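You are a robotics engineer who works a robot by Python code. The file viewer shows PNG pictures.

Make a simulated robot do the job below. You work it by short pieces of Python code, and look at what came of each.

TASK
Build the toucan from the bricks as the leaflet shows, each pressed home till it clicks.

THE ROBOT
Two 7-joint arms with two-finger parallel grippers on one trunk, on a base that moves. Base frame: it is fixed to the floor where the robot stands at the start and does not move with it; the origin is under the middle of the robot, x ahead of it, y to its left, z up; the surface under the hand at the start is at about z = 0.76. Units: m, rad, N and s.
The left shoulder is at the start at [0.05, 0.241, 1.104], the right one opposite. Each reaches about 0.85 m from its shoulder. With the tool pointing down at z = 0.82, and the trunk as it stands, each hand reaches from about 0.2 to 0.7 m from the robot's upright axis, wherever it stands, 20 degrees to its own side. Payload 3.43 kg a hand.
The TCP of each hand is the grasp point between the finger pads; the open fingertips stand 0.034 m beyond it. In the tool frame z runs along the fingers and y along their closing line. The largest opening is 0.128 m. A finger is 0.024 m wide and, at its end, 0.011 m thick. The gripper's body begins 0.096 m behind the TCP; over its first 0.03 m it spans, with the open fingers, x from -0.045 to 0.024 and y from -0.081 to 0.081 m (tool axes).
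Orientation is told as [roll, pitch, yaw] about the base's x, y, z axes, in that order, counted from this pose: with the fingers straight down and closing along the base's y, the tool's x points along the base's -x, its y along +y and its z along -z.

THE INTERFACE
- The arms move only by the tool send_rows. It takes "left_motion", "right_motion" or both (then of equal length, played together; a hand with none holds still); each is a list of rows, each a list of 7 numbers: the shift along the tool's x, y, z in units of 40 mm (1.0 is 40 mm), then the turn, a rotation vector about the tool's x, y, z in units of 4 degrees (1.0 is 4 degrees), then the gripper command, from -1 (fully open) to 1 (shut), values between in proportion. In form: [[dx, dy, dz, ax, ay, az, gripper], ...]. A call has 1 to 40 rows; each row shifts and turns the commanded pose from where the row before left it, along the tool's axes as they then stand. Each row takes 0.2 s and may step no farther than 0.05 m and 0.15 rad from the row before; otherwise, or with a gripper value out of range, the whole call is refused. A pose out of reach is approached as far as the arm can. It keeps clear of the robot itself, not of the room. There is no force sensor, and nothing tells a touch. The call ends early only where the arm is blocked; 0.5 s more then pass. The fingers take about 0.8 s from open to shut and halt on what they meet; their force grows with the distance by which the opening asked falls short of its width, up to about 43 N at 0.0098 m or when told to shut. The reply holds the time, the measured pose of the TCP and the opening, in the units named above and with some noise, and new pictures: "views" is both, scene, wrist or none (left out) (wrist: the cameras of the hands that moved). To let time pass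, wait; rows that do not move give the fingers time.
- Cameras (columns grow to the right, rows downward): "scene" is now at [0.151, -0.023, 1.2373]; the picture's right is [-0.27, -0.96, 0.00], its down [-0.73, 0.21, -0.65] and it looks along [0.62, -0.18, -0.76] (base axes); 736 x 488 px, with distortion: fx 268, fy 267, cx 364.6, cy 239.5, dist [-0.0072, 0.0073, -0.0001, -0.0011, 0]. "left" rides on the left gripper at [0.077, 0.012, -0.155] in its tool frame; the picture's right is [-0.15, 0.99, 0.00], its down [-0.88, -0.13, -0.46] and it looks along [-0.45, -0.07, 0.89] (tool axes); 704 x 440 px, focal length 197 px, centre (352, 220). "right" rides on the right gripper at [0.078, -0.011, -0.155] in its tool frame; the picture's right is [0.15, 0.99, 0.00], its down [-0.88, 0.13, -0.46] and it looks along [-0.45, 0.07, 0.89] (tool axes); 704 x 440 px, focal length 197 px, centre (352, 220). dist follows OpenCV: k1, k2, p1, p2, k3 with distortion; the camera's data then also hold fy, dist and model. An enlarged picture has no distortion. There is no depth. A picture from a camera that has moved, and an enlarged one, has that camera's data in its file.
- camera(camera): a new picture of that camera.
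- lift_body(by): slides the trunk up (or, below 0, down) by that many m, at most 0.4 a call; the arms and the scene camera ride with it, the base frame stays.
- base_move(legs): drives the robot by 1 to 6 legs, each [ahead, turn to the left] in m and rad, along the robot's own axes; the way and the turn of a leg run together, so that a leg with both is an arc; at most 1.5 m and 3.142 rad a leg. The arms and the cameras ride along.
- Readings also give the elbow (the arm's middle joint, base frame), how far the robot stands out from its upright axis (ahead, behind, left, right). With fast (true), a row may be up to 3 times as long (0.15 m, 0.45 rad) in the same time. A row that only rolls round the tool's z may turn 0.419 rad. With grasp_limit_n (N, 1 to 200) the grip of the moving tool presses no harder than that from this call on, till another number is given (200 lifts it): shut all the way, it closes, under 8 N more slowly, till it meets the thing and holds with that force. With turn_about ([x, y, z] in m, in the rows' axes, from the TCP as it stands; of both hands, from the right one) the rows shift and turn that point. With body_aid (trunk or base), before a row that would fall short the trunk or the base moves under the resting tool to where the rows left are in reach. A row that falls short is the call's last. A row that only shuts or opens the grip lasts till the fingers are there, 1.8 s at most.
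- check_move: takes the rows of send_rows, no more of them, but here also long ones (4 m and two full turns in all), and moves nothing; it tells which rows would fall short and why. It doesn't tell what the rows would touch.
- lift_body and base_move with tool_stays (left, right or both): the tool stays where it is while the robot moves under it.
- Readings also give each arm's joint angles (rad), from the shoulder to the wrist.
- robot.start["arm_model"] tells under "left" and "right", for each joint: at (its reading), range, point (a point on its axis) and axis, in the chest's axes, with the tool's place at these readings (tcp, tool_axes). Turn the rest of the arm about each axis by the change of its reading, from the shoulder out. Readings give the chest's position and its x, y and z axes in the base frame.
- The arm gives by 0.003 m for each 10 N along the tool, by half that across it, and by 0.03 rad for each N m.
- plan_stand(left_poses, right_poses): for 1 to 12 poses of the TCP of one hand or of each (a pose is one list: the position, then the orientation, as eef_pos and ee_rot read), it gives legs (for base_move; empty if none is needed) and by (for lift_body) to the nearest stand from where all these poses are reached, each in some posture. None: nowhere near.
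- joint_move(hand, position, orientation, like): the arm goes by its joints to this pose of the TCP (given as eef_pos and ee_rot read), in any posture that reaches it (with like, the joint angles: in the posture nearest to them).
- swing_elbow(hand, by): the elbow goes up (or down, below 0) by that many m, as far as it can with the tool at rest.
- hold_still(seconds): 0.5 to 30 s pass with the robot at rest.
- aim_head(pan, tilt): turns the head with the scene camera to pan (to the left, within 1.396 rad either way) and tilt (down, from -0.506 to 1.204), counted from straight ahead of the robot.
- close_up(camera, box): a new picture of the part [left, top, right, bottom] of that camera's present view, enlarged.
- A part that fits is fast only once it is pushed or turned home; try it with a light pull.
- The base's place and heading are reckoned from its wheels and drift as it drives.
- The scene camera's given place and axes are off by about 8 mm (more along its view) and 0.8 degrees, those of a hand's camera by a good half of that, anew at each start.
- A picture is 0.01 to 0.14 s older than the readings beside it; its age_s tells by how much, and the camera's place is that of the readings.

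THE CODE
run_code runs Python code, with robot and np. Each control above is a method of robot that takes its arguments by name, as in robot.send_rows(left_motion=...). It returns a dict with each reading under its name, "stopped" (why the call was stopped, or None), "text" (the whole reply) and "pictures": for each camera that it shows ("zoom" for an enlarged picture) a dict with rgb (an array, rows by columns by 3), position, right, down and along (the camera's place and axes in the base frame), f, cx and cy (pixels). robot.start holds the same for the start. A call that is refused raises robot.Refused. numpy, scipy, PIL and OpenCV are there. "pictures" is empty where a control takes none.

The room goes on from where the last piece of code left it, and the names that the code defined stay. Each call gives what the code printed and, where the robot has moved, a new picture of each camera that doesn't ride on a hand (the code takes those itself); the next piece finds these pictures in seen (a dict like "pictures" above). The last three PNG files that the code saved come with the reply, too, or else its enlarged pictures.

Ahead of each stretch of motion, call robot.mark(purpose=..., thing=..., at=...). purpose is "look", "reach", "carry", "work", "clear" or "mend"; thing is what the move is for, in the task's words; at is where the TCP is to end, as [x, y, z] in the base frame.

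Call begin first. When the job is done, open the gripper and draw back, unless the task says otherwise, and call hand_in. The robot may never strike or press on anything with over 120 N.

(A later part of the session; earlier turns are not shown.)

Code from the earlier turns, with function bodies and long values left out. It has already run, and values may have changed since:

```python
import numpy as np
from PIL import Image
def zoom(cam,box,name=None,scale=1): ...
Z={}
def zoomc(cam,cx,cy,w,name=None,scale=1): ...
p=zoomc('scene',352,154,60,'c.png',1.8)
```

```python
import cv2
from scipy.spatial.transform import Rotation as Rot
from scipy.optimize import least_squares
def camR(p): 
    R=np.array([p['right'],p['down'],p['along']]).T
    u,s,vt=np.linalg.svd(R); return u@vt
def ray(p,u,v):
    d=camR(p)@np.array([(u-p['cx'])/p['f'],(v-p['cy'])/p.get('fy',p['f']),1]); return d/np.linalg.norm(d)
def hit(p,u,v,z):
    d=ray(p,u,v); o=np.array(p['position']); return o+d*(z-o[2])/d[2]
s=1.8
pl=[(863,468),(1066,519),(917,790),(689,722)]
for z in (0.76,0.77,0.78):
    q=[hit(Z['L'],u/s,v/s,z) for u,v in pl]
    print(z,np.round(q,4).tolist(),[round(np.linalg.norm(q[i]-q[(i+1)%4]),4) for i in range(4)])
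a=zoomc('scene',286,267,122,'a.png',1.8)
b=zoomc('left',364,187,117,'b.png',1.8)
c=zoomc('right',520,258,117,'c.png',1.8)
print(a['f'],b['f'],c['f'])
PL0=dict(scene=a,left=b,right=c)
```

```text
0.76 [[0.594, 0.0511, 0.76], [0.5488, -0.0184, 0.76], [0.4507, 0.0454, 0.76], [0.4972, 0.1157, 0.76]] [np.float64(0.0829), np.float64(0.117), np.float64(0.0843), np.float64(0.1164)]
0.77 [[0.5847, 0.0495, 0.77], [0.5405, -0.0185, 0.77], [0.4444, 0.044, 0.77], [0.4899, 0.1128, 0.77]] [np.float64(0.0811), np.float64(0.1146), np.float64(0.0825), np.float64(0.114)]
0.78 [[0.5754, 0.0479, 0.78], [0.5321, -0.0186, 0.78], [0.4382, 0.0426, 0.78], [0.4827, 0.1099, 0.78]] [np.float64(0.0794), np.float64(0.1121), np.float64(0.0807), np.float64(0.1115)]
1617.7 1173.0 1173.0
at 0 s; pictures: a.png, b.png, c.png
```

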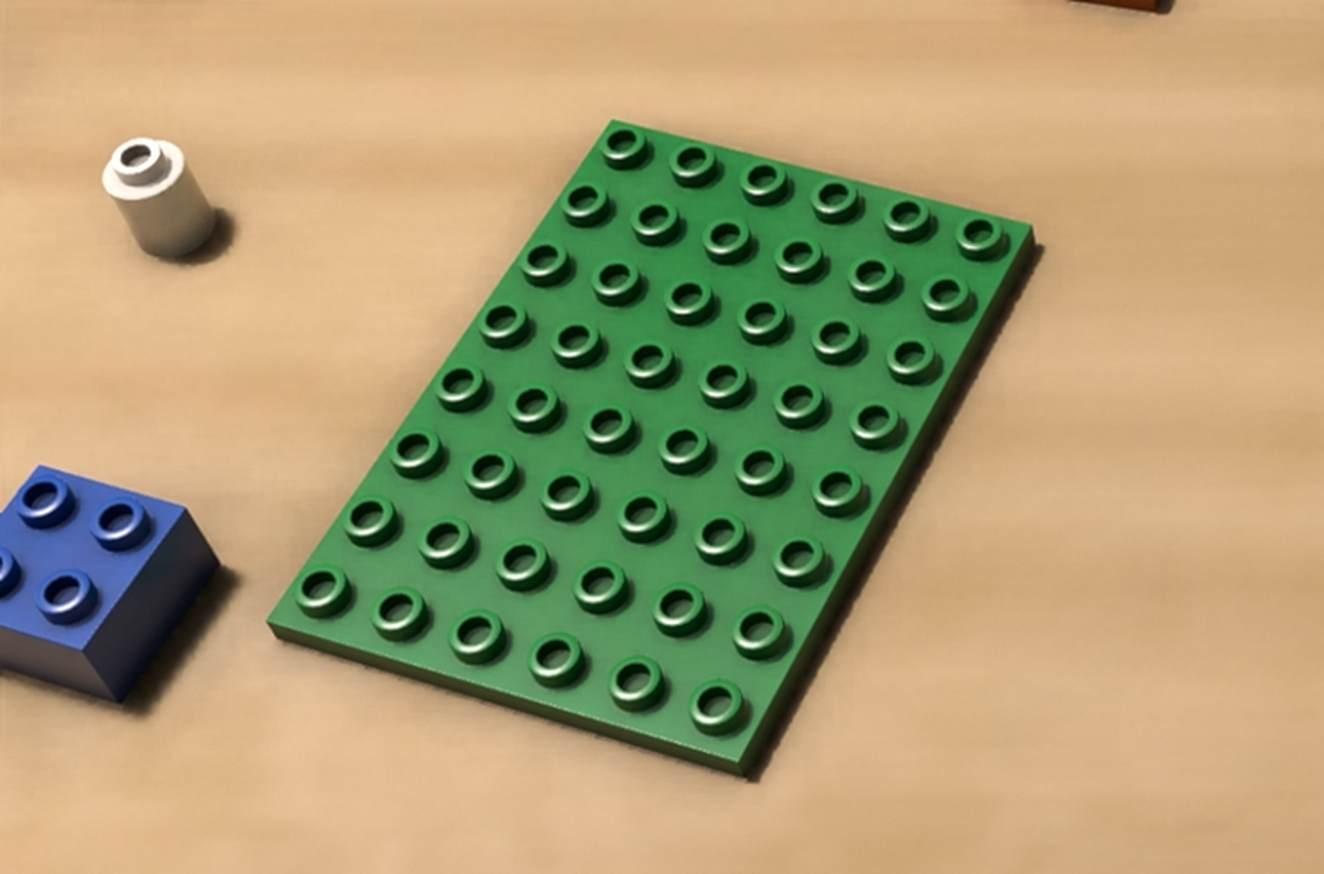

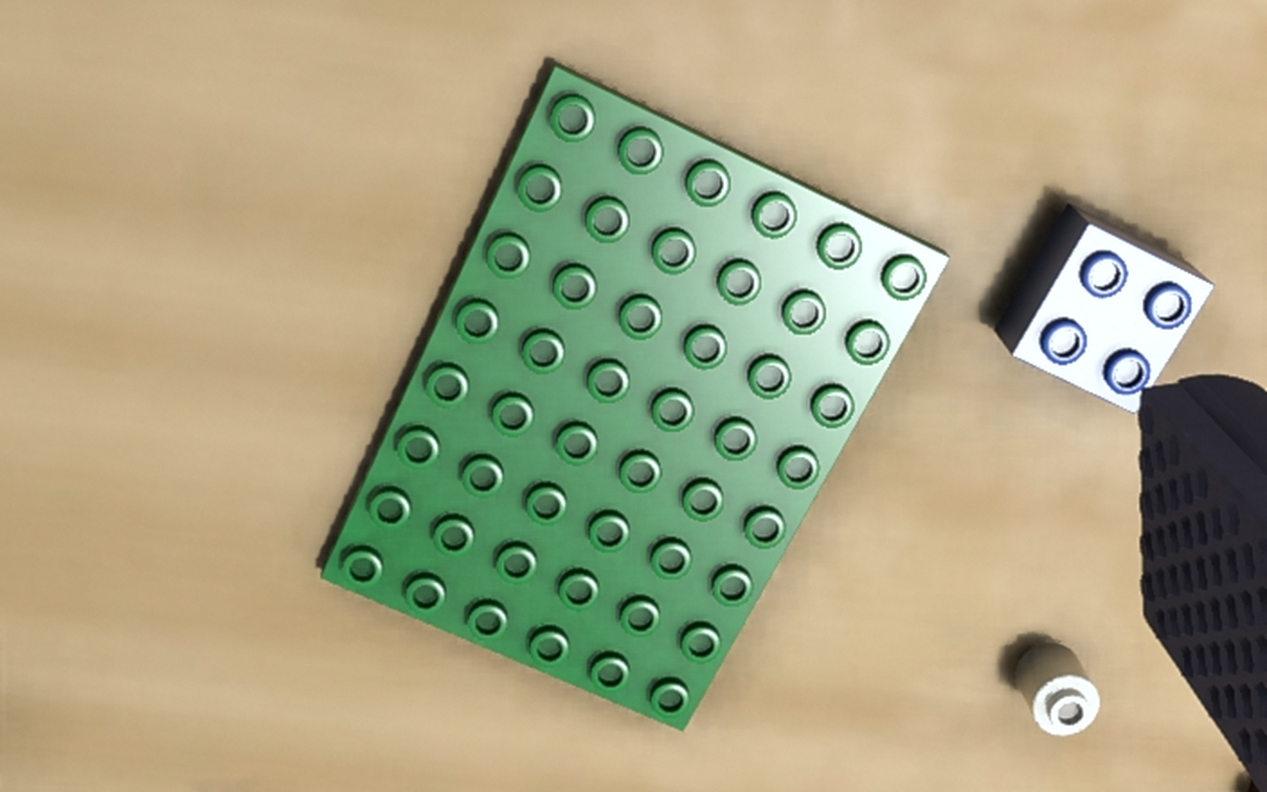

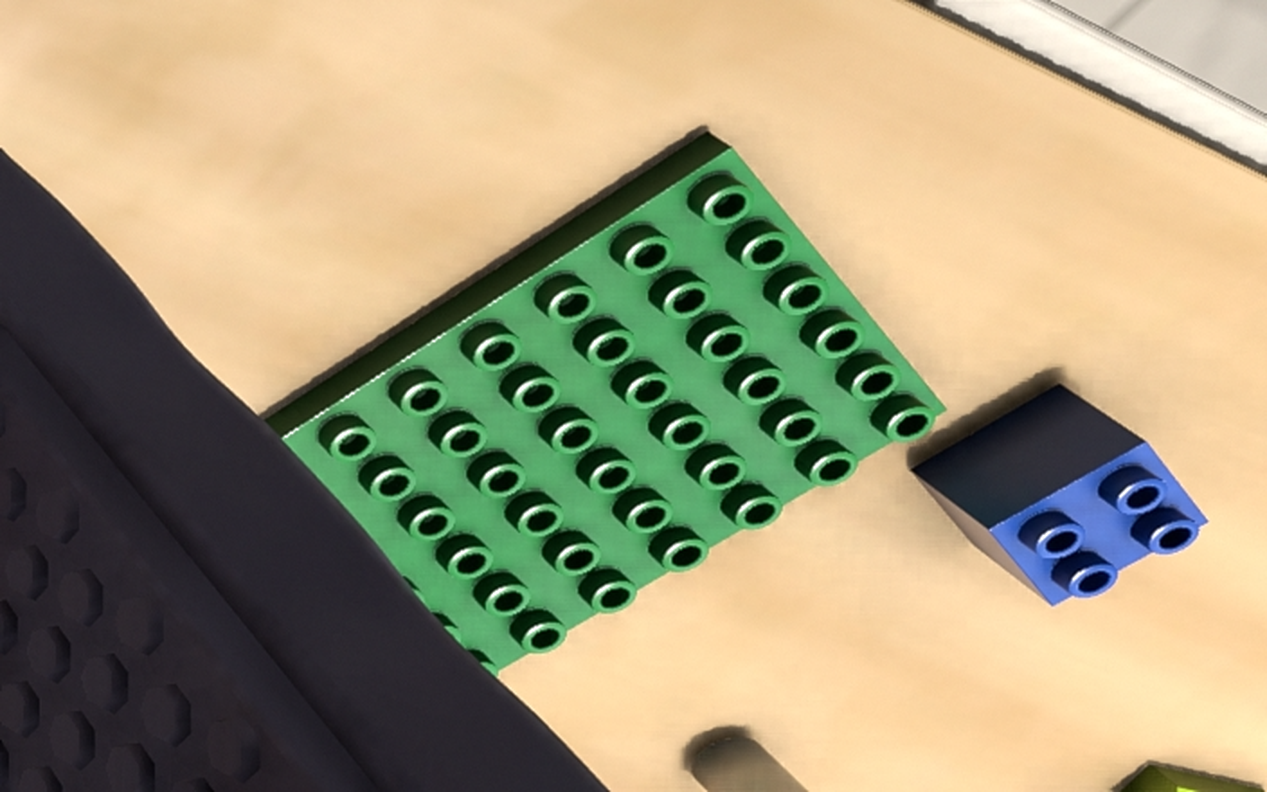

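```python
lib = r'''
import numpy as np, cv2
from PIL import Image
from scipy.spatial.transform import Rotation as Rot
from scipy.optimize import least_squares
from scipy.ndimage import map_coordinates, gaussian_filter
D=dict(P=0.016,H=0.0192,Hp=0.0064,Hb=0.0064,ro=0.0047,ri=0.003,sh=0.004,gap=0.0002,lip=0.004,lipb=0.004,rr=0.0078)
def T(R=None,t=None):
    M=np.eye(4)
    if R is not None: M[:3,:3]=R
    if t is not None: M[:3,3]=t
    return M
def Rz(a): return Rot.from_euler('z',a).as_matrix()
def Txy(x,y,z,a): return T(Rz(a),[x,y,z])
def dT(v): return T(Rot.from_rotvec(v[3:6]).as_matrix(),v[:3])
def inv(M):
    return T(M[:3,:3].T,-M[:3,:3].T@M[:3,3])
def ap(M,X): return np.asarray(X)@M[:3,:3].T+M[:3,3]
def vec(M): return np.r_[M[:3,3],Rot.from_matrix(M[:3,:3]).as_rotvec()]
def yaw(M): return np.arctan2(M[1,0],M[0,0])
def camT(p):
    R=np.array([p['right'],p['down'],p['along']]).T
    u,s,vt=np.linalg.svd(R); return T(u@vt,p['position'])
R0=np.diag([-1.,1,-1])
def toolT(pos,rpy): return T(Rot.from_euler('xyz',rpy).as_matrix()@R0,pos)
# kinds: (type,nx,ny); slopes fall toward local +x
def geom(kind,D=D):
    ty,nx,ny=kind; P=D['P']; g=D['gap']/2
    a=nx*P/2-g; w=ny*P/2-g
    h={'plate':D['Hp'],'base':D['Hb']}.get(ty,D['H'])
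    ns=nx
    if ty=='slope':
        ns=1; prof=[(-a,0),(a,0),(a,D['lip']),(-nx*P/2+P,h),(-a,h)]
    elif ty=='beak':
        ns=2; prof=[(-a,0),(a,0),(a,D['lipb']),(-nx*P/2+2*P,h),(-a,h)]
    else: prof=[(-a,0),(a,0),(a,h),(-a,h)]
    st=np.array([((i+.5-nx/2)*P,(j+.5-ny/2)*P) for i in range(ns) for j in range(ny)])
    return np.array(prof),w,h,st
def samples(kind,cl,D=D,step=0.002,nc=20):
    "edge samples in the local frame for a camera at cl; returns X, tangent, class (0 top/other edge,1 bottom edge,2 stud out,3 stud in,4 stud side)"
    prof,w,h,st=geom(kind,D); p0,w0,_,_=geom(kind,D0)
    X=[];Tn=[];C=[]
    def seg(a,b,L,c):
        n=max(2,int(L/step)); s=((np.arange(n)+.5)/n)[:,None]
        a=np.array(a,float);b=np.array(b,float)
        X.append(a+(b-a)*s);Tn.append(np.tile((b-a)/np.linalg.norm(b-a),(n,1)));C.append(np.full(n,c))
    def circ(cx,cy,z,r,c,n):
        t=(np.arange(n)+.5)/n*2*np.pi
        X.append(np.c_[cx+r*np.cos(t),cy+r*np.sin(t),np.full(n,z)]);Tn.append(np.c_[-np.sin(t),np.cos(t),0*t]);C.append(np.full(n,c))
    def sil(cx,cy,z0,z1,r,c,L):
        d=np.array([cl[0]-cx,cl[1]-cy]); dd=np.linalg.norm(d); a0=np.arctan2(d[1],d[0]); da=np.arccos(min(1,r/max(dd,1e-9)))
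        for a in (a0+da,a0-da):
            seg((cx+r*np.cos(a),cy+r*np.sin(a),z0),(cx+r*np.cos(a),cy+r*np.sin(a),z1),L,c)
    if kind[0]=='round':
        circ(0,0,h,D['rr'],0,40);circ(0,0,0,D['rr'],1,40);sil(0,0,0,h,D['rr'],0,0.02)
    else:
        n=len(prof)
        for i in range(n):
            a=prof[i];b=prof[(i+1)%n];L=np.linalg.norm(p0[i]-p0[(i+1)%n])
            for y in (-w,w): seg((a[0],y,a[1]),(b[0],y,b[1]),L,1 if i==0 else 0)
            seg((a[0],-w,a[1]),(a[0],w,a[1]),2*w0,1 if i<2 else 0)
    for x,y in st:
        circ(x,y,h+D['sh'],D['ro'],2,nc);circ(x,y,h+D['sh'],D['ri'],3,nc*3//4)
        circ(x,y,h,D['ro'],4,nc)
    return np.vstack(X),np.vstack(Tn),np.concatenate(C)
D0=dict(D)
def planes_prism(prof,w):
    N=[];d=[]
    for i in range(len(prof)):
        a=prof[i];b=prof[(i+1)%len(prof)];e=b-a;n=np.array([e[1],0,-e[0]]);n/=np.linalg.norm(n)
        N.append(n);d.append(n[0]*a[0]+n[2]*a[1])
    N+= [[0,1,0],[0,-1,0]];d+=[w,w]
    return np.array(N,float),np.array(d)
def hit_convex(X,c,N,d,shrink):
    V=c-X; num=(d-shrink)[None]-X@N.T; den=V@N.T
    with np.errstate(divide='ignore',invalid='ignore'): t=num/den
    t0=np.max(np.where(den<0,t,0),1); t1=np.min(np.where(den>0,t,1),1)
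    t0=np.maximum(t0,0);t1=np.minimum(t1,1)
    return (t0<t1)&~np.any((den==0)&(num<0),1)
def hit_cyl(X,c,cs,r,z0,z1):
    V=c-X
    with np.errstate(divide='ignore',invalid='ignore'):
        ta=(z0-X[:,2])/V[:,2];tb=(z1-X[:,2])/V[:,2]
    t0=np.maximum(np.minimum(ta,tb),0);t1=np.minimum(np.maximum(ta,tb),1)
    out=np.zeros(len(X),bool); k=np.where(t0<t1)[0]
    if len(k)==0: return out
    O=X[k,None,:2]-cs[None]; v=V[k,None,:2]
    t=np.clip(-(O*v).sum(2)/((v*v).sum(2)+1e-12),t0[k,None],t1[k,None])
    out[k]=(np.linalg.norm(O+v*t[...,None],axis=2)<r).any(1)
    return out
def occluded(Xw,cw,kind,M,own=False):
    Mi=inv(M);X=ap(Mi,Xw);c=ap(Mi,cw)
    if kind[0]=='cvx': return hit_convex(X,c,kind[1],kind[2],0)
    prof,w,h,st=geom(kind); e=0.00004 if own else -0.0003
    if kind[0]=='round': o=hit_cyl(X,c,np.zeros((1,2)),D['rr']-e,e,h-e)
    else: o=hit_convex(X,c,*planes_prism(prof,w),e)
    return o|hit_cyl(X,c,st,D['ro']-e,h+(e if own else 0),h+D['sh']-e)
def boxk(lo,hi):
    return ('cvx',np.vstack([np.eye(3),-np.eye(3)]),np.r_[hi,-np.array(lo)])
def proj(p,C,X):
    Y=ap(inv(C),X)
    return np.c_[p['f']*Y[:,0]/Y[:,2]+p['cx']-.5,p['f']*Y[:,1]/Y[:,2]+p['cy']-.5]
def prep(p):
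    if 'lg' not in p:
        g=np.sqrt(p['rgb'].astype(np.float32)+4)*8
        p['lg']=cv2.GaussianBlur(g,(0,0),0.7)
    return p['lg']
def visible(p,C,kind,M,others,margin=4,cls=(0,1,2,3,4),step=0.002):
    cw=C[:3,3];cl=ap(inv(M),cw)
    X,Tn,Cl=samples(kind,cl,step=step);Xw=ap(M,X)
    uv=proj(p,C,Xw);Hh,W=p['rgb'].shape[:2]
    ok=(uv[:,0]>margin)&(uv[:,0]<W-1-margin)&(uv[:,1]>margin)&(uv[:,1]<Hh-1-margin)&np.isin(Cl,cls)&(ap(inv(C),Xw)[:,2]>0.02)
    k=np.where(ok)[0]
    if len(k): k=k[~occluded(Xw[k],cw,kind,M,True)]
    for ko,Mo in others:
        if len(k): k=k[~occluded(Xw[k],cw,ko,Mo)]
    if 'mask' in p and len(k):
        q=np.round(uv[k]).astype(int);k=k[p['mask'][q[:,1],q[:,0]]==0]
    return k,X[k],Tn[k],Cl[k],cl
def normals(p,C,M,X,Tn):
    uv=proj(p,C,ap(M,X));t=proj(p,C,ap(M,X+Tn*1e-4))-uv;t/=np.linalg.norm(t,axis=1)[:,None]+1e-12
    return uv,t,np.c_[-t[:,1],t[:,0]]
def search(p,uv,t,n,R):
    g=prep(p);s=np.arange(-R-1,R+1.01,0.5)
    pr=0
    for a in (-1.5,0,1.5):
        q=(uv[:,None]+n[:,None]*s[None,:,None]+t[:,None]*a).astype(np.float32)
        pr=pr+cv2.remap(g,q[...,0],q[...,1],cv2.INTER_LINEAR,borderMode=cv2.BORDER_REPLICATE)/3
    G=np.linalg.norm(pr[:,2:]-pr[:,:-2],axis=2);s=s[1:-1]
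    pk=np.zeros_like(G,bool);pk[:,1:-1]=(G[:,1:-1]>=G[:,:-2])&(G[:,1:-1]>G[:,2:])
    sc=np.where(pk,np.sqrt(G)*np.exp(-.5*(s/(0.7*R))**2),0)
    j=np.clip(sc.argmax(1),1,len(s)-2);i=np.arange(len(j))
    a,b,c=G[i,j-1],G[i,j],G[i,j+1];den=a-2*b+c
    off=s[j]+0.5*np.clip(np.where(den<-1e-6,.5*(a-c)/np.minimum(den,-1e-6),0),-1,1)
    wt=np.where(sc.max(1)>0,np.clip((b-1.2)/5,0,1),0)
    return uv+n*off[:,None],wt
CW=np.array([1,0.6,0.7,0.7,0.3])
def match(p,C,kind,M,others,R,cls=(0,1,2,3,4)):
    k,X,Tn,Cl,cl=visible(p,C,kind,M,others,cls=cls)
    if len(k)<3: return None
    uv,t,n=normals(p,C,M,X,Tn);q,wt=search(p,uv,t,n,R)
    g=wt>0
    if g.sum()<3: return None
    return dict(k=k[g],X=X[g],q=q[g],n=n[g],w=(wt*CW[Cl])[g],cl=cl,C=Cl[g],nvis=len(k))
def resid(p,C,M,m,X=None):
    return ((proj(p,C,ap(M,m['X'] if X is None else X))-m['q'])*m['n']).sum(1)
def gradfield(p,sig):
    key='gf%g'%sig
    if key not in p:
        g=prep(p);gx=cv2.Sobel(g,cv2.CV_32F,1,0)/4;gy=cv2.Sobel(g,cv2.CV_32F,0,1)/4
        a=(gx*gx).sum(2);b=(gx*gy).sum(2);c=(gy*gy).sum(2);m=np.sqrt(a+c)+1e-6
        k=np.clip((m-1.5)/10,0,1)**.7/(m*m)
        F=np.dstack([(a-c)*k,2*b*k,(a+c)*k]).astype(np.float32)
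        p[key]=cv2.GaussianBlur(F,(0,0),sig)
    return p[key]
def score(p,C,M,X,Tn,W,sig):
    uv,t,n=normals(p,C,M,X,Tn);F=gradfield(p,sig)
    f=cv2.remap(F,uv[None,:,0].astype(np.float32),uv[None,:,1].astype(np.float32),cv2.INTER_LINEAR)[0]
    return float((W*(f[:,0]*(n[:,0]**2-n[:,1]**2)+f[:,1]*2*n[:,0]*n[:,1]+0.3*f[:,2])).sum()/W.sum())
def draw(p,C,items,occ=(),scale=2,name=None,col=(255,0,255),crop=None):
    im=cv2.resize(p['rgb'],None,fx=scale,fy=scale,interpolation=cv2.INTER_CUBIC)
    im=(255*(im/255.)**0.7).astype(np.uint8)
    allq=[]
    for i,(kind,M) in enumerate(items):
        oth=[o for j,o in enumerate(items) if j!=i]+list(occ)
        k,X,Tn,Cl,cl=visible(p,C,kind,M,oth,cls=(0,1,2,3),step=0.0012)
        if len(k)==0: continue
        uv=(proj(p,C,ap(M,X))+.5)*scale-.5;allq.append(uv)
        for q in uv: cv2.circle(im,(int(q[0]*16),int(q[1]*16)),14,col,-1,cv2.LINE_AA,4)
    if crop and allq:
        q=np.vstack(allq);lo=np.maximum(q.min(0)-crop,0).astype(int);hi=(q.max(0)+crop).astype(int);im=im[lo[1]:hi[1],lo[0]:hi[0]]
    if name: Image.fromarray(im).save(name)
    return im
def tile(ims,name,cols=2,size=(700,460)):
    rows=(len(ims)+cols-1)//cols;out=np.zeros((rows*size[1],cols*size[0],3),np.uint8)
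    for i,im in enumerate(ims):
        s=min(size[0]/im.shape[1],size[1]/im.shape[0]);r=cv2.resize(im,(int(im.shape[1]*s),int(im.shape[0]*s)),interpolation=cv2.INTER_AREA if s<1 else cv2.INTER_CUBIC)
        out[i//cols*size[1]:i//cols*size[1]+r.shape[0],i%cols*size[0]:i%cols*size[0]+r.shape[1]]=r
    Image.fromarray(out).save(name)
def fit(views,items,M,sig=None,Rs=(6,4,3,2,2),Mp=None,cls=(0,1,2,3,4)):
    """views: (p,C,occluders); items: (kind, pose in group); M: group pose; sig: prior sigmas (6, group frame) about Mp"""
    if sig is None: sig=[1]*6
    sig=np.array(sig,float);Mp=M if Mp is None else Mp
    for R in Rs:
        ms=[]
        for p,C,occ in views:
            for i,(kind,L) in enumerate(items):
                oth=[(k2,M@L2) for j,(k2,L2) in enumerate(items) if j!=i]+list(occ)
                m=match(p,C,kind,M@L,oth,R,cls)
                if m: m['X']=ap(L,m['X']);ms.append((p,C,m))
        w=np.concatenate([m['w'] for _,_,m in ms]);c=max(0.5,R/4)
        f=lambda MM: np.concatenate([resid(p,C,MM,m) for p,C,m in ms])
        for it in range(4):
            r=f(M);J=np.array([(f(M@dT(np.eye(6)[i]*1e-5))-r)/1e-5 for i in range(6)]).T
            W=w/(1+(r/c)**2)/4.0
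            A=J.T@(J*W[:,None])+np.diag(1/sig**2);b=J.T@(W*r)+vec(inv(Mp)@M)/sig**2
            M=M@dT(-np.linalg.solve(A,b))
    r=f(M)
    return M,dict(n=len(r),med=round(float(np.median(abs(r))),2),inl=round(float((abs(r)<1).sum()/sum(m['nvis'] for _,_,m in ms)),2),sd=np.round(np.sqrt(np.diag(np.linalg.inv(A)))*1000,2))
def coarse(p,C,items,M,occ=(),rng=0.006,arng=0.1,st=0.001,ast=0.035,sig=2.5):
    XX=[];TT=[];WW=[]
    for i,(kind,L) in enumerate(items):
        oth=[(k2,M@L2) for j,(k2,L2) in enumerate(items) if j!=i]+list(occ)
        k,X,Tn,Cl,cl=visible(p,C,kind,M@L,oth,cls=(0,1,2,3));XX.append(ap(L,X));TT.append(Tn@L[:3,:3].T);WW.append(CW[Cl])
    X=np.vstack(XX);Tn=np.vstack(TT);W=np.concatenate(WW)
    if len(X)>500: k=np.random.RandomState(0).choice(len(X),500,False);X,Tn,W=X[k],Tn[k],W[k]
    best=(-9,M);g=np.arange(-rng,rng+1e-9,st)
    for a in np.arange(-arng,arng+1e-9,ast) if arng>0 else [0]:
        for x in g:
            for y in g:
                MM=M@Txy(x,y,0,a);s=score(p,C,MM,X,Tn,W,sig)
                if s>best[0]: best=(s,MM)
    return best[1],best[0]
'''
open('lib.py','w').write(lib); exec(lib)
BASE=('base',8,6)
s=1.8
corn={'scene':[(624,146),(979,237),(718,706),(322,590)],'left':[(669,697),(362,567),(572,117),(903,276)]}
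obj=np.array([(3.5,2.5),(3.5,-2.5),(-3.5,-2.5),(-3.5,2.5)])*0.016
obj=np.c_[obj,np.full(4,0.0104)]
def pnp(p,C,X,uv,M0):
    f=lambda v:(proj(p,C,ap(M0@dT(v),X))-uv).ravel()
    r=least_squares(f,np.zeros(6)); return M0@dT(r.x)
M0=Txy(0.51,0.046,0.765,-0.58)
res={}
for c in ('scene','left'):
    p=PL0[c];C=camT(p)
    M=pnp(p,C,obj,np.array(corn[c])/s-.5,M0)
    M,info=fit([(p,C,[])],[(BASE,np.eye(4))],M,Rs=(4,3,2,2))
    res[c]=M
    print(c,np.round(vec(M),4),info)
    draw(p,C,[(BASE,M)],name=c+'.png')
```

```text
scene [ 0.5069  0.0452  0.7697 -0.0023  0.0071 -0.5832] {'n': 2450, 'med': 0.33, 'inl': 0.89, 'sd': array([0.26, 0.26, 0.44, 1.87, 1.83, 1.02])}
left [ 0.5187  0.0361  0.7624  0.0239 -0.0565 -0.5866] {'n': 2392, 'med': 0.76, 'inl': 0.6, 'sd': array([0.14, 0.11, 0.53, 6.86, 5.77, 1.14])}
at 0 s; pictures: scene.png, left.png
```

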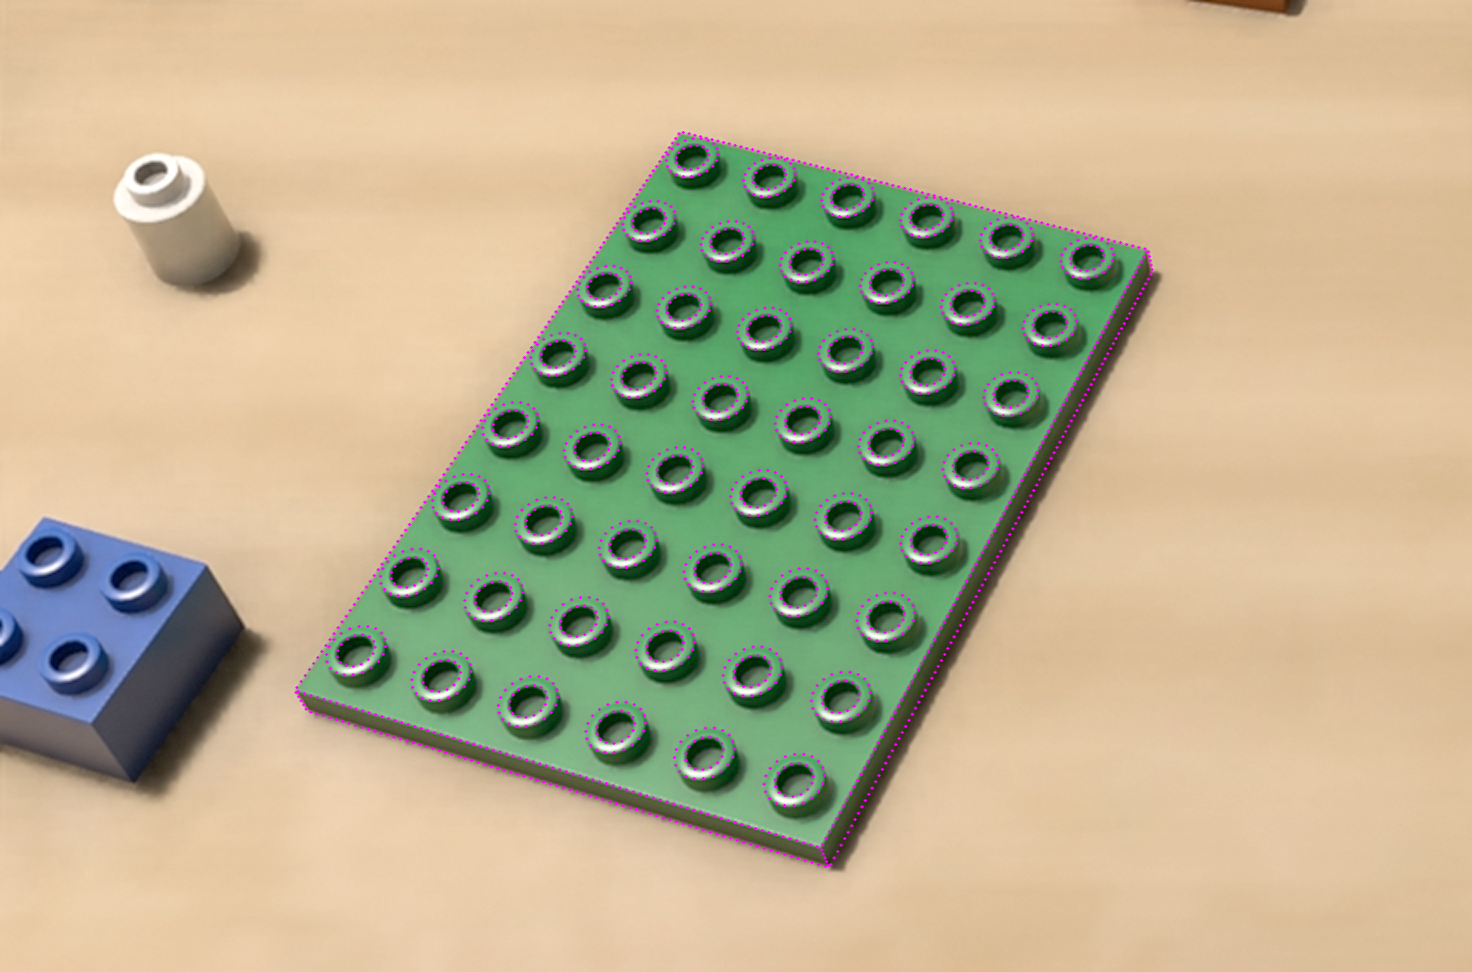

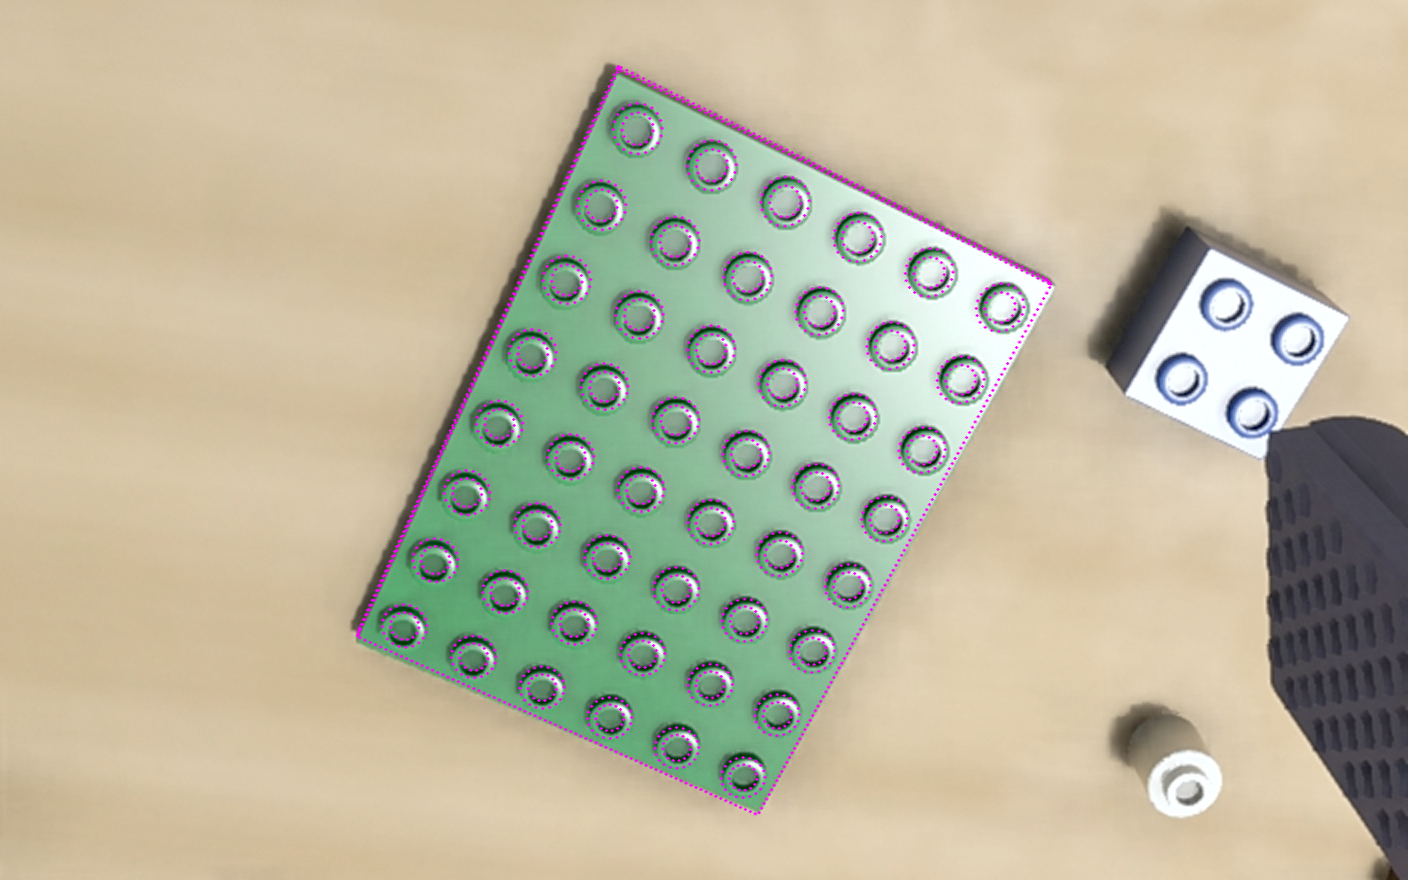

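```python
ZT=0.7697
def init_from(zk,pts,kind,toward=None):
    p=Z[zk] if isinstance(zk,str) else zk
    h=geom(kind)[2]+D['sh']
    q=np.array([hit(p,u/1.8,v/1.8,ZT+h) for u,v in pts]);c=q.mean(0)
    if len(q)==1: a=0
    elif toward is not None:
        e=q[1]-q[0]; a=np.arctan2(e[1],e[0])+np.pi/2
        t=hit(p,toward[0]/1.8,toward[1]/1.8,ZT+0.008)-c
        if np.cos(a)*t[0]+np.sin(a)*t[1]<0: a+=np.pi
    elif len(q)==2:
        e=q[1]-q[0]; a=np.arctan2(e[1],e[0])+np.pi/2
    else:
        e1=q[1]-q[0]+q[2]-q[3];e2=q[2]-q[1]+q[3]-q[0]
        e=e1 if np.linalg.norm(e1)>np.linalg.norm(e2) else e2
        a=np.arctan2(e[1],e[0])
    st=geom(kind)[3].mean(0)
    M=Txy(c[0],c[1],ZT,a)@T(t=[-st[0],-st[1],0])
    return M
B42=('brick',4,2);B22=('brick',2,2);SL=('slope',2,2);RD=('round',1,1)
spec={
'eye1':('L',[(511,63)],RD,None),'eye2':('L',[(585,476)],RD,None),
'kplate':('L',[(503,171),(542,159),(549,180),(511,193)],('plate',2,2),None),
'k24A':('L',[(598,223),(640,218),(626,298),(582,305)],B42,None),
'brownA':('L',[(305,390),(441,383),(428,417),(290,424)],B42,None),
'limeA':('L',[(220,526),(271,519)],SL,(250,600)),
'blue':('L',[(530,670),(575,685),(544,727),(499,714)],B22,None),
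'beak':('L',[(1143,247),(1183,251),(1173,279),(1131,274)],('beak',4,2),(1130,370)),
'k24B':('M',[(490,237),(588,310),(552,333),(453,259)],B42,None),
'k22A':('M',[(483,449),(537,440),(548,478),(494,487)],B22,None),
'ksl2':('M',[(803,195),(801,225)],SL,(865,250)),
'ksl4':('M',[(846,444),(989,405)],('slope',2,4),(950,510)),
'brownB':('R',[(318,103),(388,63),(419,80),(349,121)],B42,None),
'yelA':('R',[(310,278),(401,236),(432,260),(340,302)],B42,None),
'yelB':('R',[(281,429),(328,433),(341,538),(291,533)],B42,None),
'limeB':('R',[(851,418),(893,412)],SL,(890,490)),
'k22B':('R',[(773,637),(828,650),(831,690),(775,676)],B22,None),
'k12':('R',[(435,742),(481,730)],('brick',1,2),None)}
KIND={k:v[2] for k,v in spec.items()}; KIND['base']=BASE
POSE={k:init_from(*v) for k,v in spec.items()}; POSE['base']=res['scene']
FULL={c:robot.camera(camera=c)['pictures'][c] for c in ('scene','left','right')}
SIZE={'scene':(736,488),'left':(704,440),'right':(704,440)}
def look(cam,X,full=None,w=None):
    full=full or FULL[cam]
    u,v=proj(full,camT(full),np.array([X]))[0]
    W,H=SIZE[cam]; w=w or (122 if cam=='scene' else 117); h=w*(0.66 if cam=='scene' else 0.625)
    u=np.clip(u,w/2,W-w/2);v=np.clip(v,h/2,H-h/2)
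    p=zoomc(cam,u,v,w);p['cam']=cam;return p
SC0={};ims=[]
for k in spec:
    p=look('scene',POSE[k][:3,3]+[0,0,.01]);SC0[k]=p;C=camT(p)
    M,info=fit([(p,C,[])],[(KIND[k],np.eye(4))],POSE[k],sig=[1,1,0.002,1e-4,1e-4,1 if KIND[k]!=RD else 1e-4],Rs=(5,4,3,2,2))
    POSE[k]=M;print(k,np.round(M[:3,3],4),round(np.degrees(yaw(M)),1),info['med'],info['inl'])
    ims.append(draw(p,C,[(KIND[k],M)],crop=20,scale=3))
tile(ims[:9],'a.png',3,(500,380));tile(ims[9:],'b.png',3,(500,380))
pl=zoomc('left',165,235,117,'c.png',1.8)
```

```text
eye1 [0.8452 0.1767 0.7694] 0.0 0.54 0.81
eye2 [0.5865 0.1396 0.7692] 0.0 0.39 0.87
kplate [0.7813 0.172  0.7688] -166.8 0.6 0.74
k24A [0.7024 0.1324 0.7675] 174.1 0.47 0.87
brownA [0.6473 0.2177 0.7673] -102.1 0.31 0.91
limeA [0.5888 0.2517 0.7693] 173.2 0.45 0.72
blue [0.4967 0.1528 0.7678] -123.6 0.34 0.95
beak [ 0.6277 -0.0665  0.7679] 152.5 0.41 0.84
k24B [ 0.6352 -0.1656  0.7673] -154.5 0.44 0.87
k22A [ 0.556  -0.1413  0.7685] -93.8 0.35 0.9
ksl2 [ 0.6394 -0.2752  0.7693] -114.3 0.55 0.71
ksl4 [ 0.5296 -0.266   0.7683] -175.8 0.43 0.81
brownB [ 0.6466 -0.4563  0.768 ] -67.6 0.46 0.82
yelA [ 0.5452 -0.3989  0.7683] -75.3 0.34 0.86
yelB [ 0.4543 -0.323   0.7676] 155.7 0.31 0.9
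limeB [ 0.4176 -0.5319  0.7692] 175.7 0.46 0.81
k22B [ 0.3429 -0.4366  0.768 ] -126.0 0.42 0.89
k12 [ 0.3486 -0.3151  0.7689] 1.1 0.51 0.88
at 0 s; pictures: a.png, b.png, c.png
```

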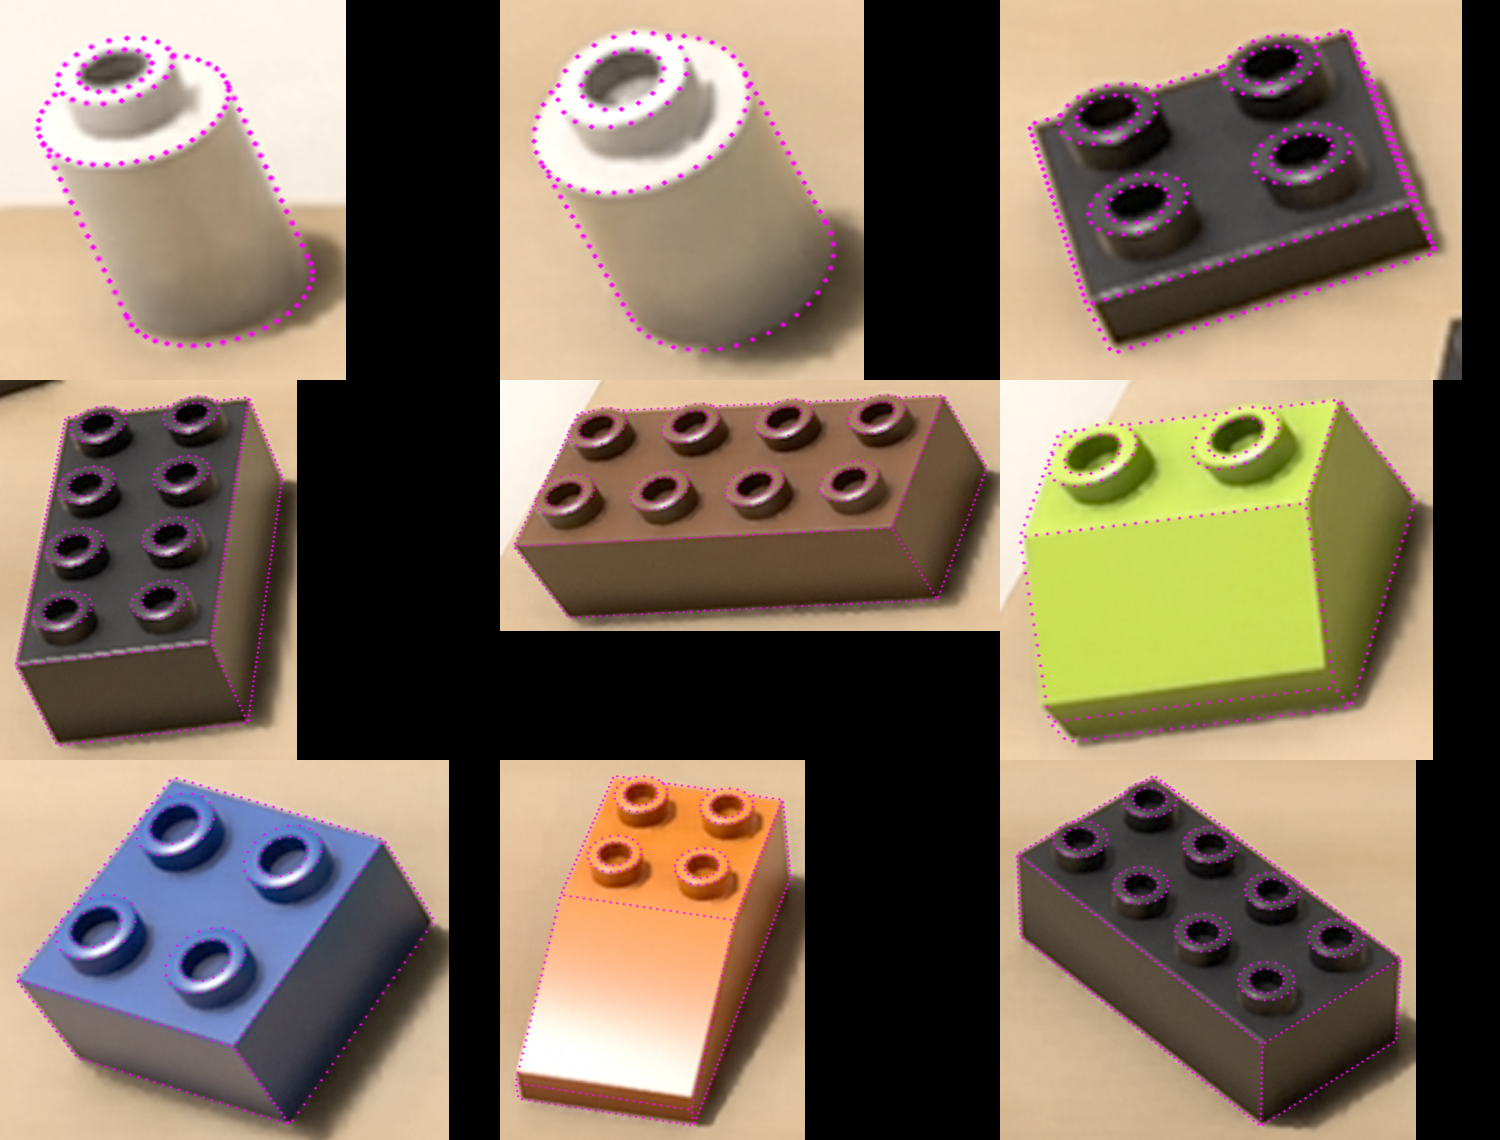

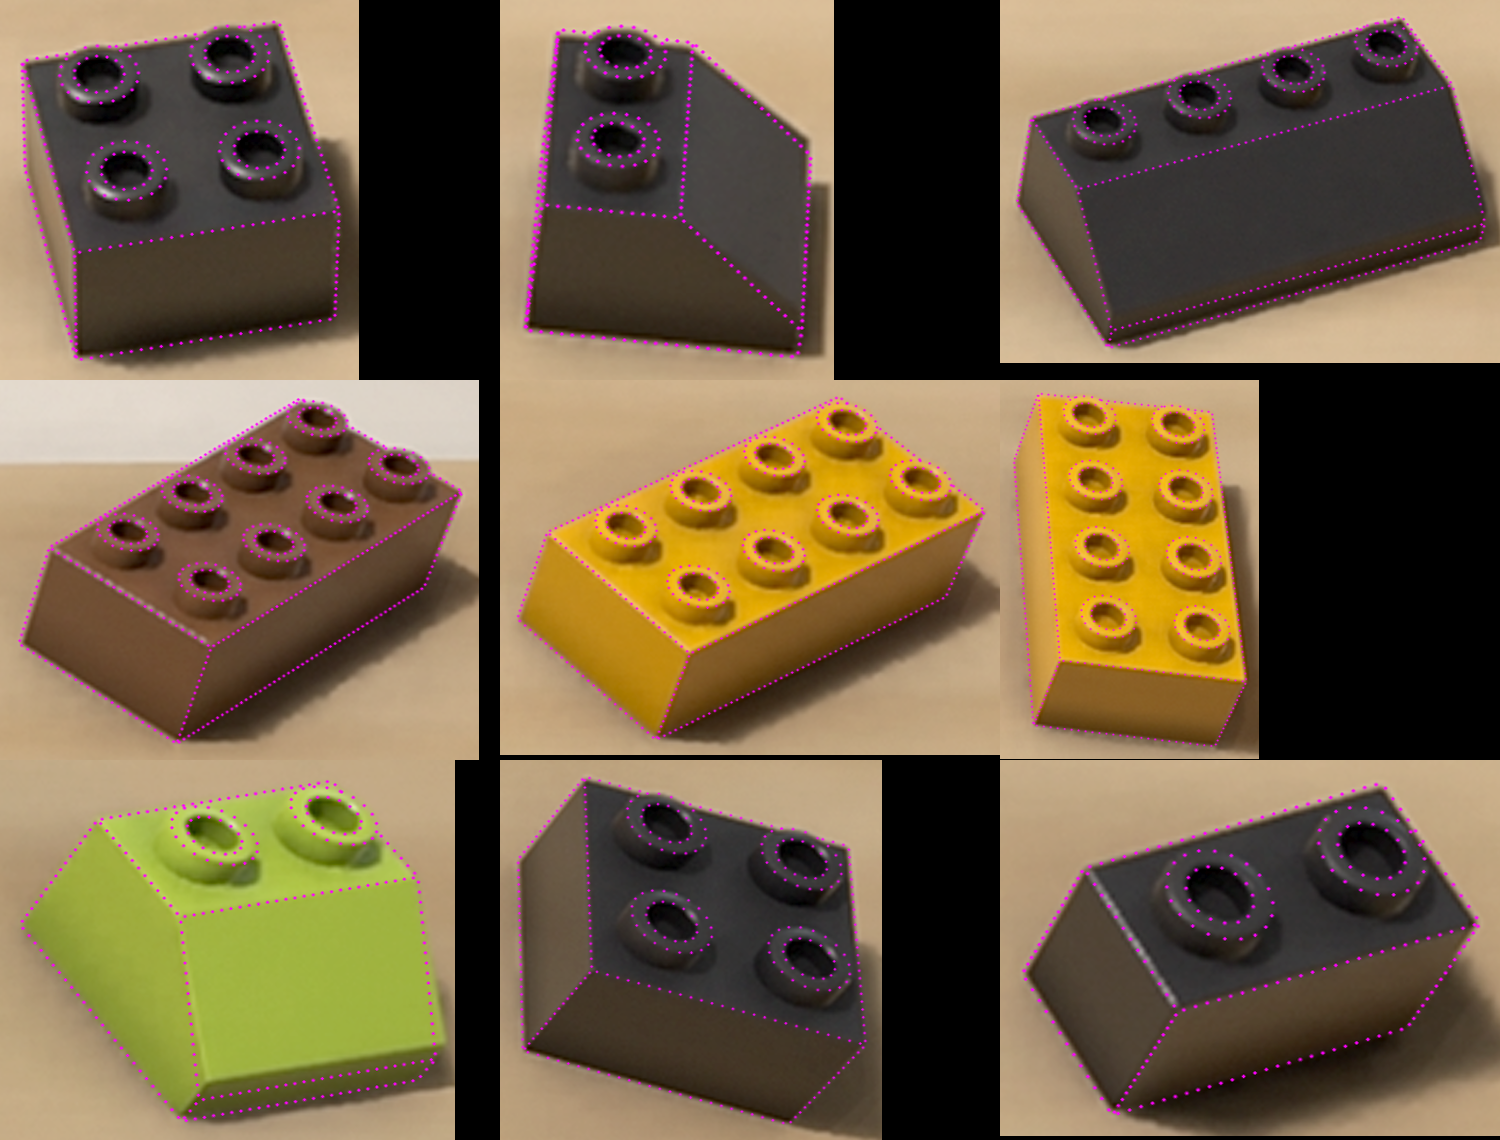

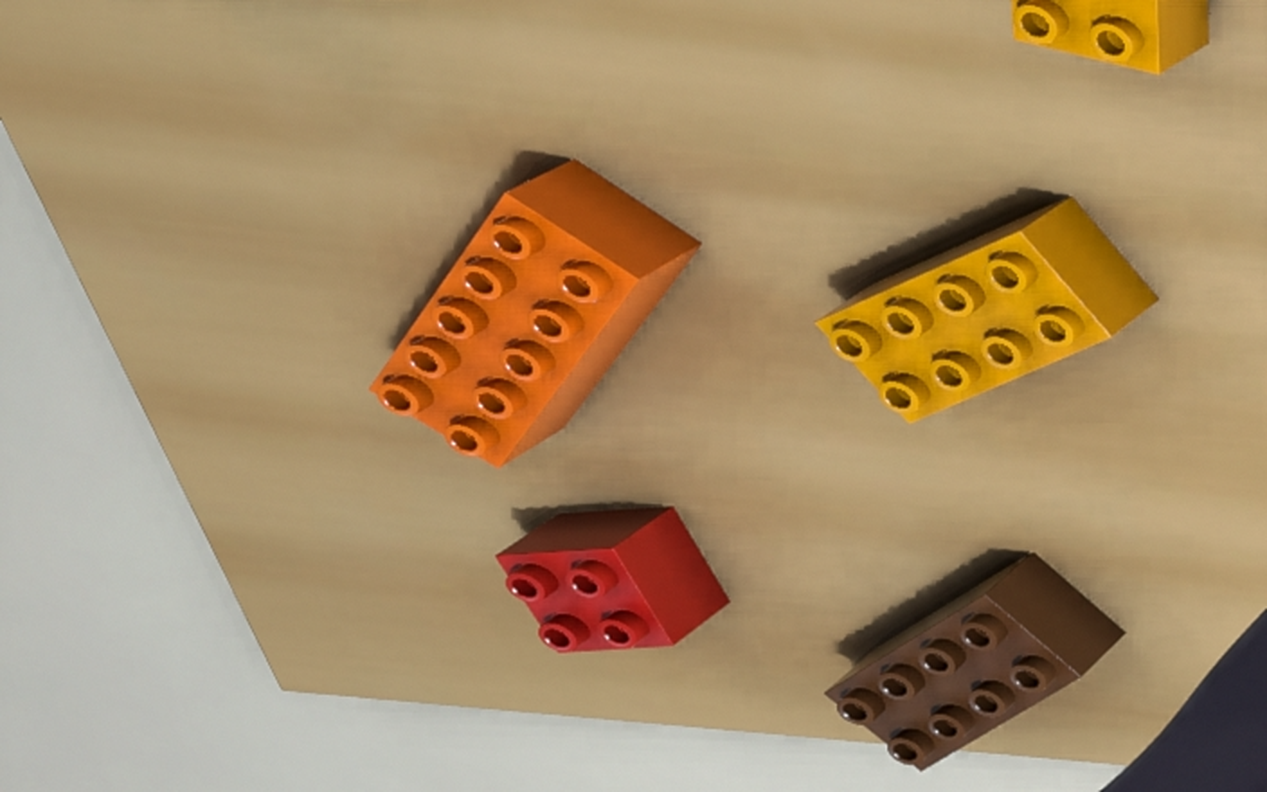

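```python
D['lip']=D['lipb']=0.0064; D0.update(D)
KIND['or25']=('brick',5,2);KIND['red']=B22
ZT=0.762
POSE['or25']=init_from(pl,[(511,239),(402,395),(468,437),(581,281)],KIND['or25'])
POSE['red']=init_from(pl,[(526,583),(588,579),(619,629),(559,633)],B22)
print(POSE['or25'][:3,3],POSE['red'][:3,3], init_from(pl,[(853,341),(1008,272),(1054,326),(900,396)],B42)[:3,3])
ST=dict(robot.start)
def toolM(r,h): return toolT(r[h+'_eef_pos'],r[h+'_ee_rot'])
def fingers(G,o,mg=0.0012):
    out=[]
    for s in (1,-1):
        for (z0,z1,th,hw) in ((0.0,0.034,0.012,0.012),(-0.1,0.0,0.02,0.0135)):
            y=sorted([s*(o/2-0.0005),s*(o/2+th)])
            out.append((boxk([-hw-mg,y[0]-mg,z0],[hw+mg,y[1]+mg,z1+mg]),G))
    out.append((boxk([-0.045,-0.085,-0.125],[0.026,0.085,-0.094]),G))
    return out
def hands(r): return fingers(toolM(r,'left'),r['left_opening'])+fingers(toolM(r,'right'),r['right_opening'])
OCC0=hands(ST)
HC0={'left':{},'right':{}}
for h in HC0:
    C=camT(FULL[h])
    for k in POSE:
        X=POSE[k][:3,3]+[0.008,-0.008,0.005]
        oc=any(occluded(X[None],C[:3,3],kk,M)[0] for kk,M in OCC0)
        if not oc: HC0[h][k]=look(h,X)
    print(h,list(HC0[h]))
for i in range(4):
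    r=robot.camera(camera='left');print(r['pictures']['left']['position'],r['pictures']['left']['along'],r.get('left_eef_pos'))
print(r['text'])
```

```text
[ 0.54155406 -0.52593129  0.762     ] [ 0.61913401 -0.55318921  0.762     ] [ 0.55671381 -0.41286069  0.762     ]
left ['eye2', 'k24A', 'blue', 'beak', 'k24B', 'ksl4', 'brownB', 'yelA', 'yelB', 'limeB', 'k22B', 'k12', 'base', 'or25', 'red']
right ['limeA', 'blue', 'k22A', 'ksl4', 'yelA', 'yelB', 'limeB', 'k22B', 'k12', 'base']
[0.3615 0.0316 1.2334] [ 0.4531 -0.0665 -0.889 ] None
[0.3615 0.0316 1.2334] [ 0.4531 -0.0665 -0.889 ] None
[0.3615 0.0316 1.2334] [ 0.4531 -0.0665 -0.889 ] None
[0.3615 0.0316 1.2334] [ 0.4531 -0.0665 -0.889 ] None
taken
at 0 s; pictures: 061_zoom.png, 062_zoom.png, 063_zoom.png
```

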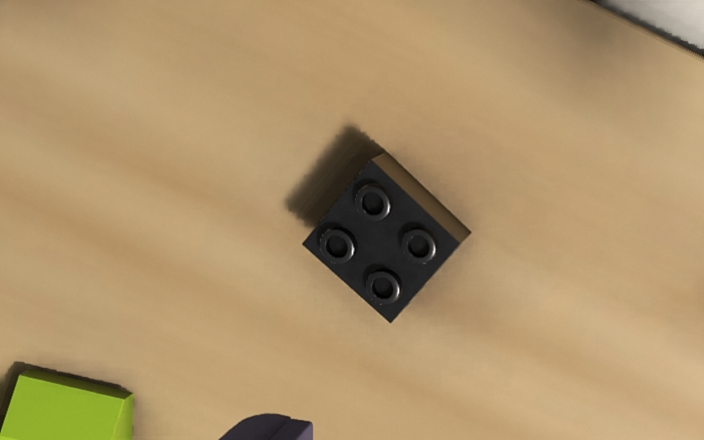

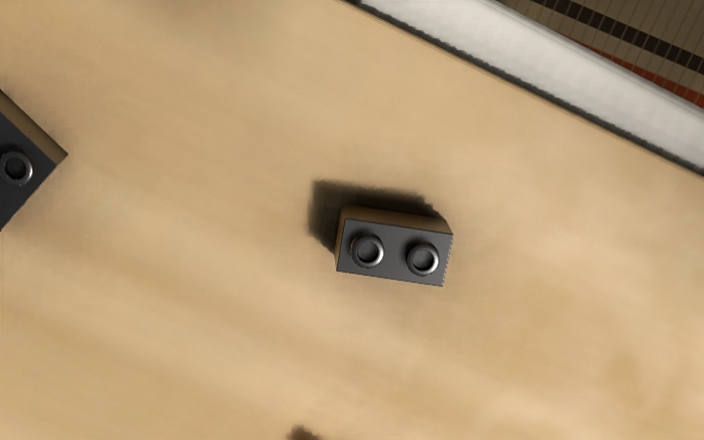

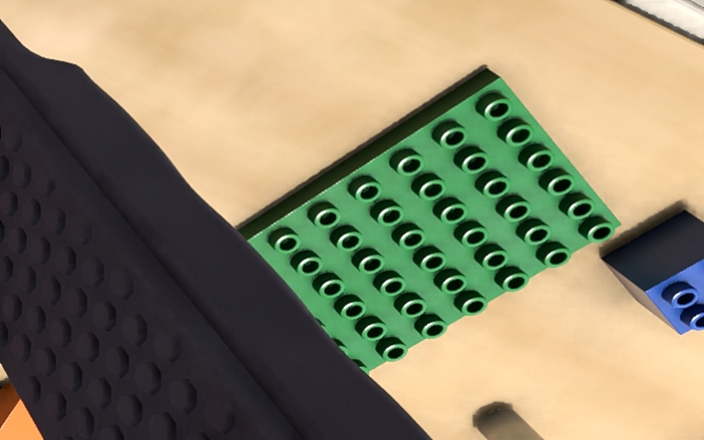

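```python
OBS=[]  # (picture, name, own fitted pose under given camera, occluders)
for k in SC0: OBS.append(dict(p=SC0[k],k=k,M=POSE[k],occ=[]))
PL0['scene']['cam']='scene';OBS.append(dict(p=PL0['scene'],k='base',M=res['scene'],occ=[]))
ims=[]
for h in HC0:
    for k,p in HC0[h].items():
        C=camT(p);M=POSE[k].copy()
        M=Txy(M[0,3],M[1,3],0.762,yaw(M))
        if k not in('or25','red'): M[:2,3]+=[0.011,-0.010]
        M,sc=coarse(p,C,[(KIND[k],np.eye(4))],M,OCC0,rng=0.0075 if k=='base' else 0.012,arng=0.035 if k in('or25','red') else 0,st=0.001,sig=2)
        M,info=fit([(p,C,OCC0)],[(KIND[k],np.eye(4))],M,sig=[1,1,0.003,3e-3,3e-3,1 if KIND[k]!=RD else 1e-4],Rs=(5,4,3,2,2))
        print(h,k,np.round((M[:3,3]-POSE[k][:3,3])*1000,1),round(np.degrees(yaw(M)-yaw(POSE[k])),1),round(sc,2),info['med'],info['inl'])
        OBS.append(dict(p=p,k=k,M=M,occ=OCC0))
        ims.append(draw(p,C,[(KIND[k],M)],OCC0,crop=20,scale=3))
tile(ims[:15],'a.png',4,(380,300));tile(ims[15:],'b.png',4,(380,300))
```

```text
left eye2 [13.4 -7.8 -7.1] 0.0 0.73 0.18 0.87
left k24A [12.5 -8.6 -3.6] -0.1 0.7 0.39 0.86
left blue [ 9.6 -9.5 -5.8] 0.1 0.89 0.54 0.62
left beak [ 11.7 -10.2  -3.3] 0.4 0.8 0.29 0.9
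left k24B [ 12.4 -11.1  -4.5] 0.3 0.77 0.41 0.91
left ksl4 [ 11.5 -11.7  -4.6] -0.3 0.62 0.35 0.84
left brownB [ 13.3 -14.7  -4.6] -0.1 0.68 0.39 0.86
left yelA [ 11.6 -13.4  -4.8] -0.0 0.89 0.36 0.89
left yelB [  9.6 -10.6  -3.2] 0.0 0.86 0.45 0.83
left limeB [ 10.9 -14.9  -6.2] -1.2 0.73 0.29 0.9
left k22B [  9.1 -13.2  -5.9] 0.2 0.64 0.32 0.92
left k12 [  9.6 -13.1  -6.9] -0.5 0.7 0.27 0.91
left base [11.4 -9.2 -7.8] 0.1 0.81 0.68 0.58
left or25 [-0.5  2.8  3.4] -0.0 0.78 0.31 0.89
left red [ 1.  -0.5  0.5] -0.2 0.75 0.28 0.87
right limeA [20.4 -2.1 -7.3] -1.2 0.25 0.07 0.24
right blue [ 7.4 -1.  -5.9] 1.8 0.33 0.81 0.2
right k22A [ 5.  -6.9 -6.5] -0.7 0.33 0.67 0.31
right ksl4 [19.9  3.4 -4.5] -1.0 0.43 0.74 0.48
right yelA [17.6  0.7 -3. ] -0.8 0.79 0.73 0.6
right yelB [14.   2.1 -6.3] -0.2 0.42 0.84 0.37
right limeB [13.5 -4.6 -6.3] -1.3 0.72 0.57 0.65
right k22B [9.  3.4 3.3] -0.6 0.65 0.48 0.82
right k12 [ 8.5  1.8 -7.1] -1.0 0.44 0.71 0.4
right base [  2.  -10.8  -2.6] -0.5 0.42 0.94 0.34
at 0 s; pictures: a.png, b.png
```

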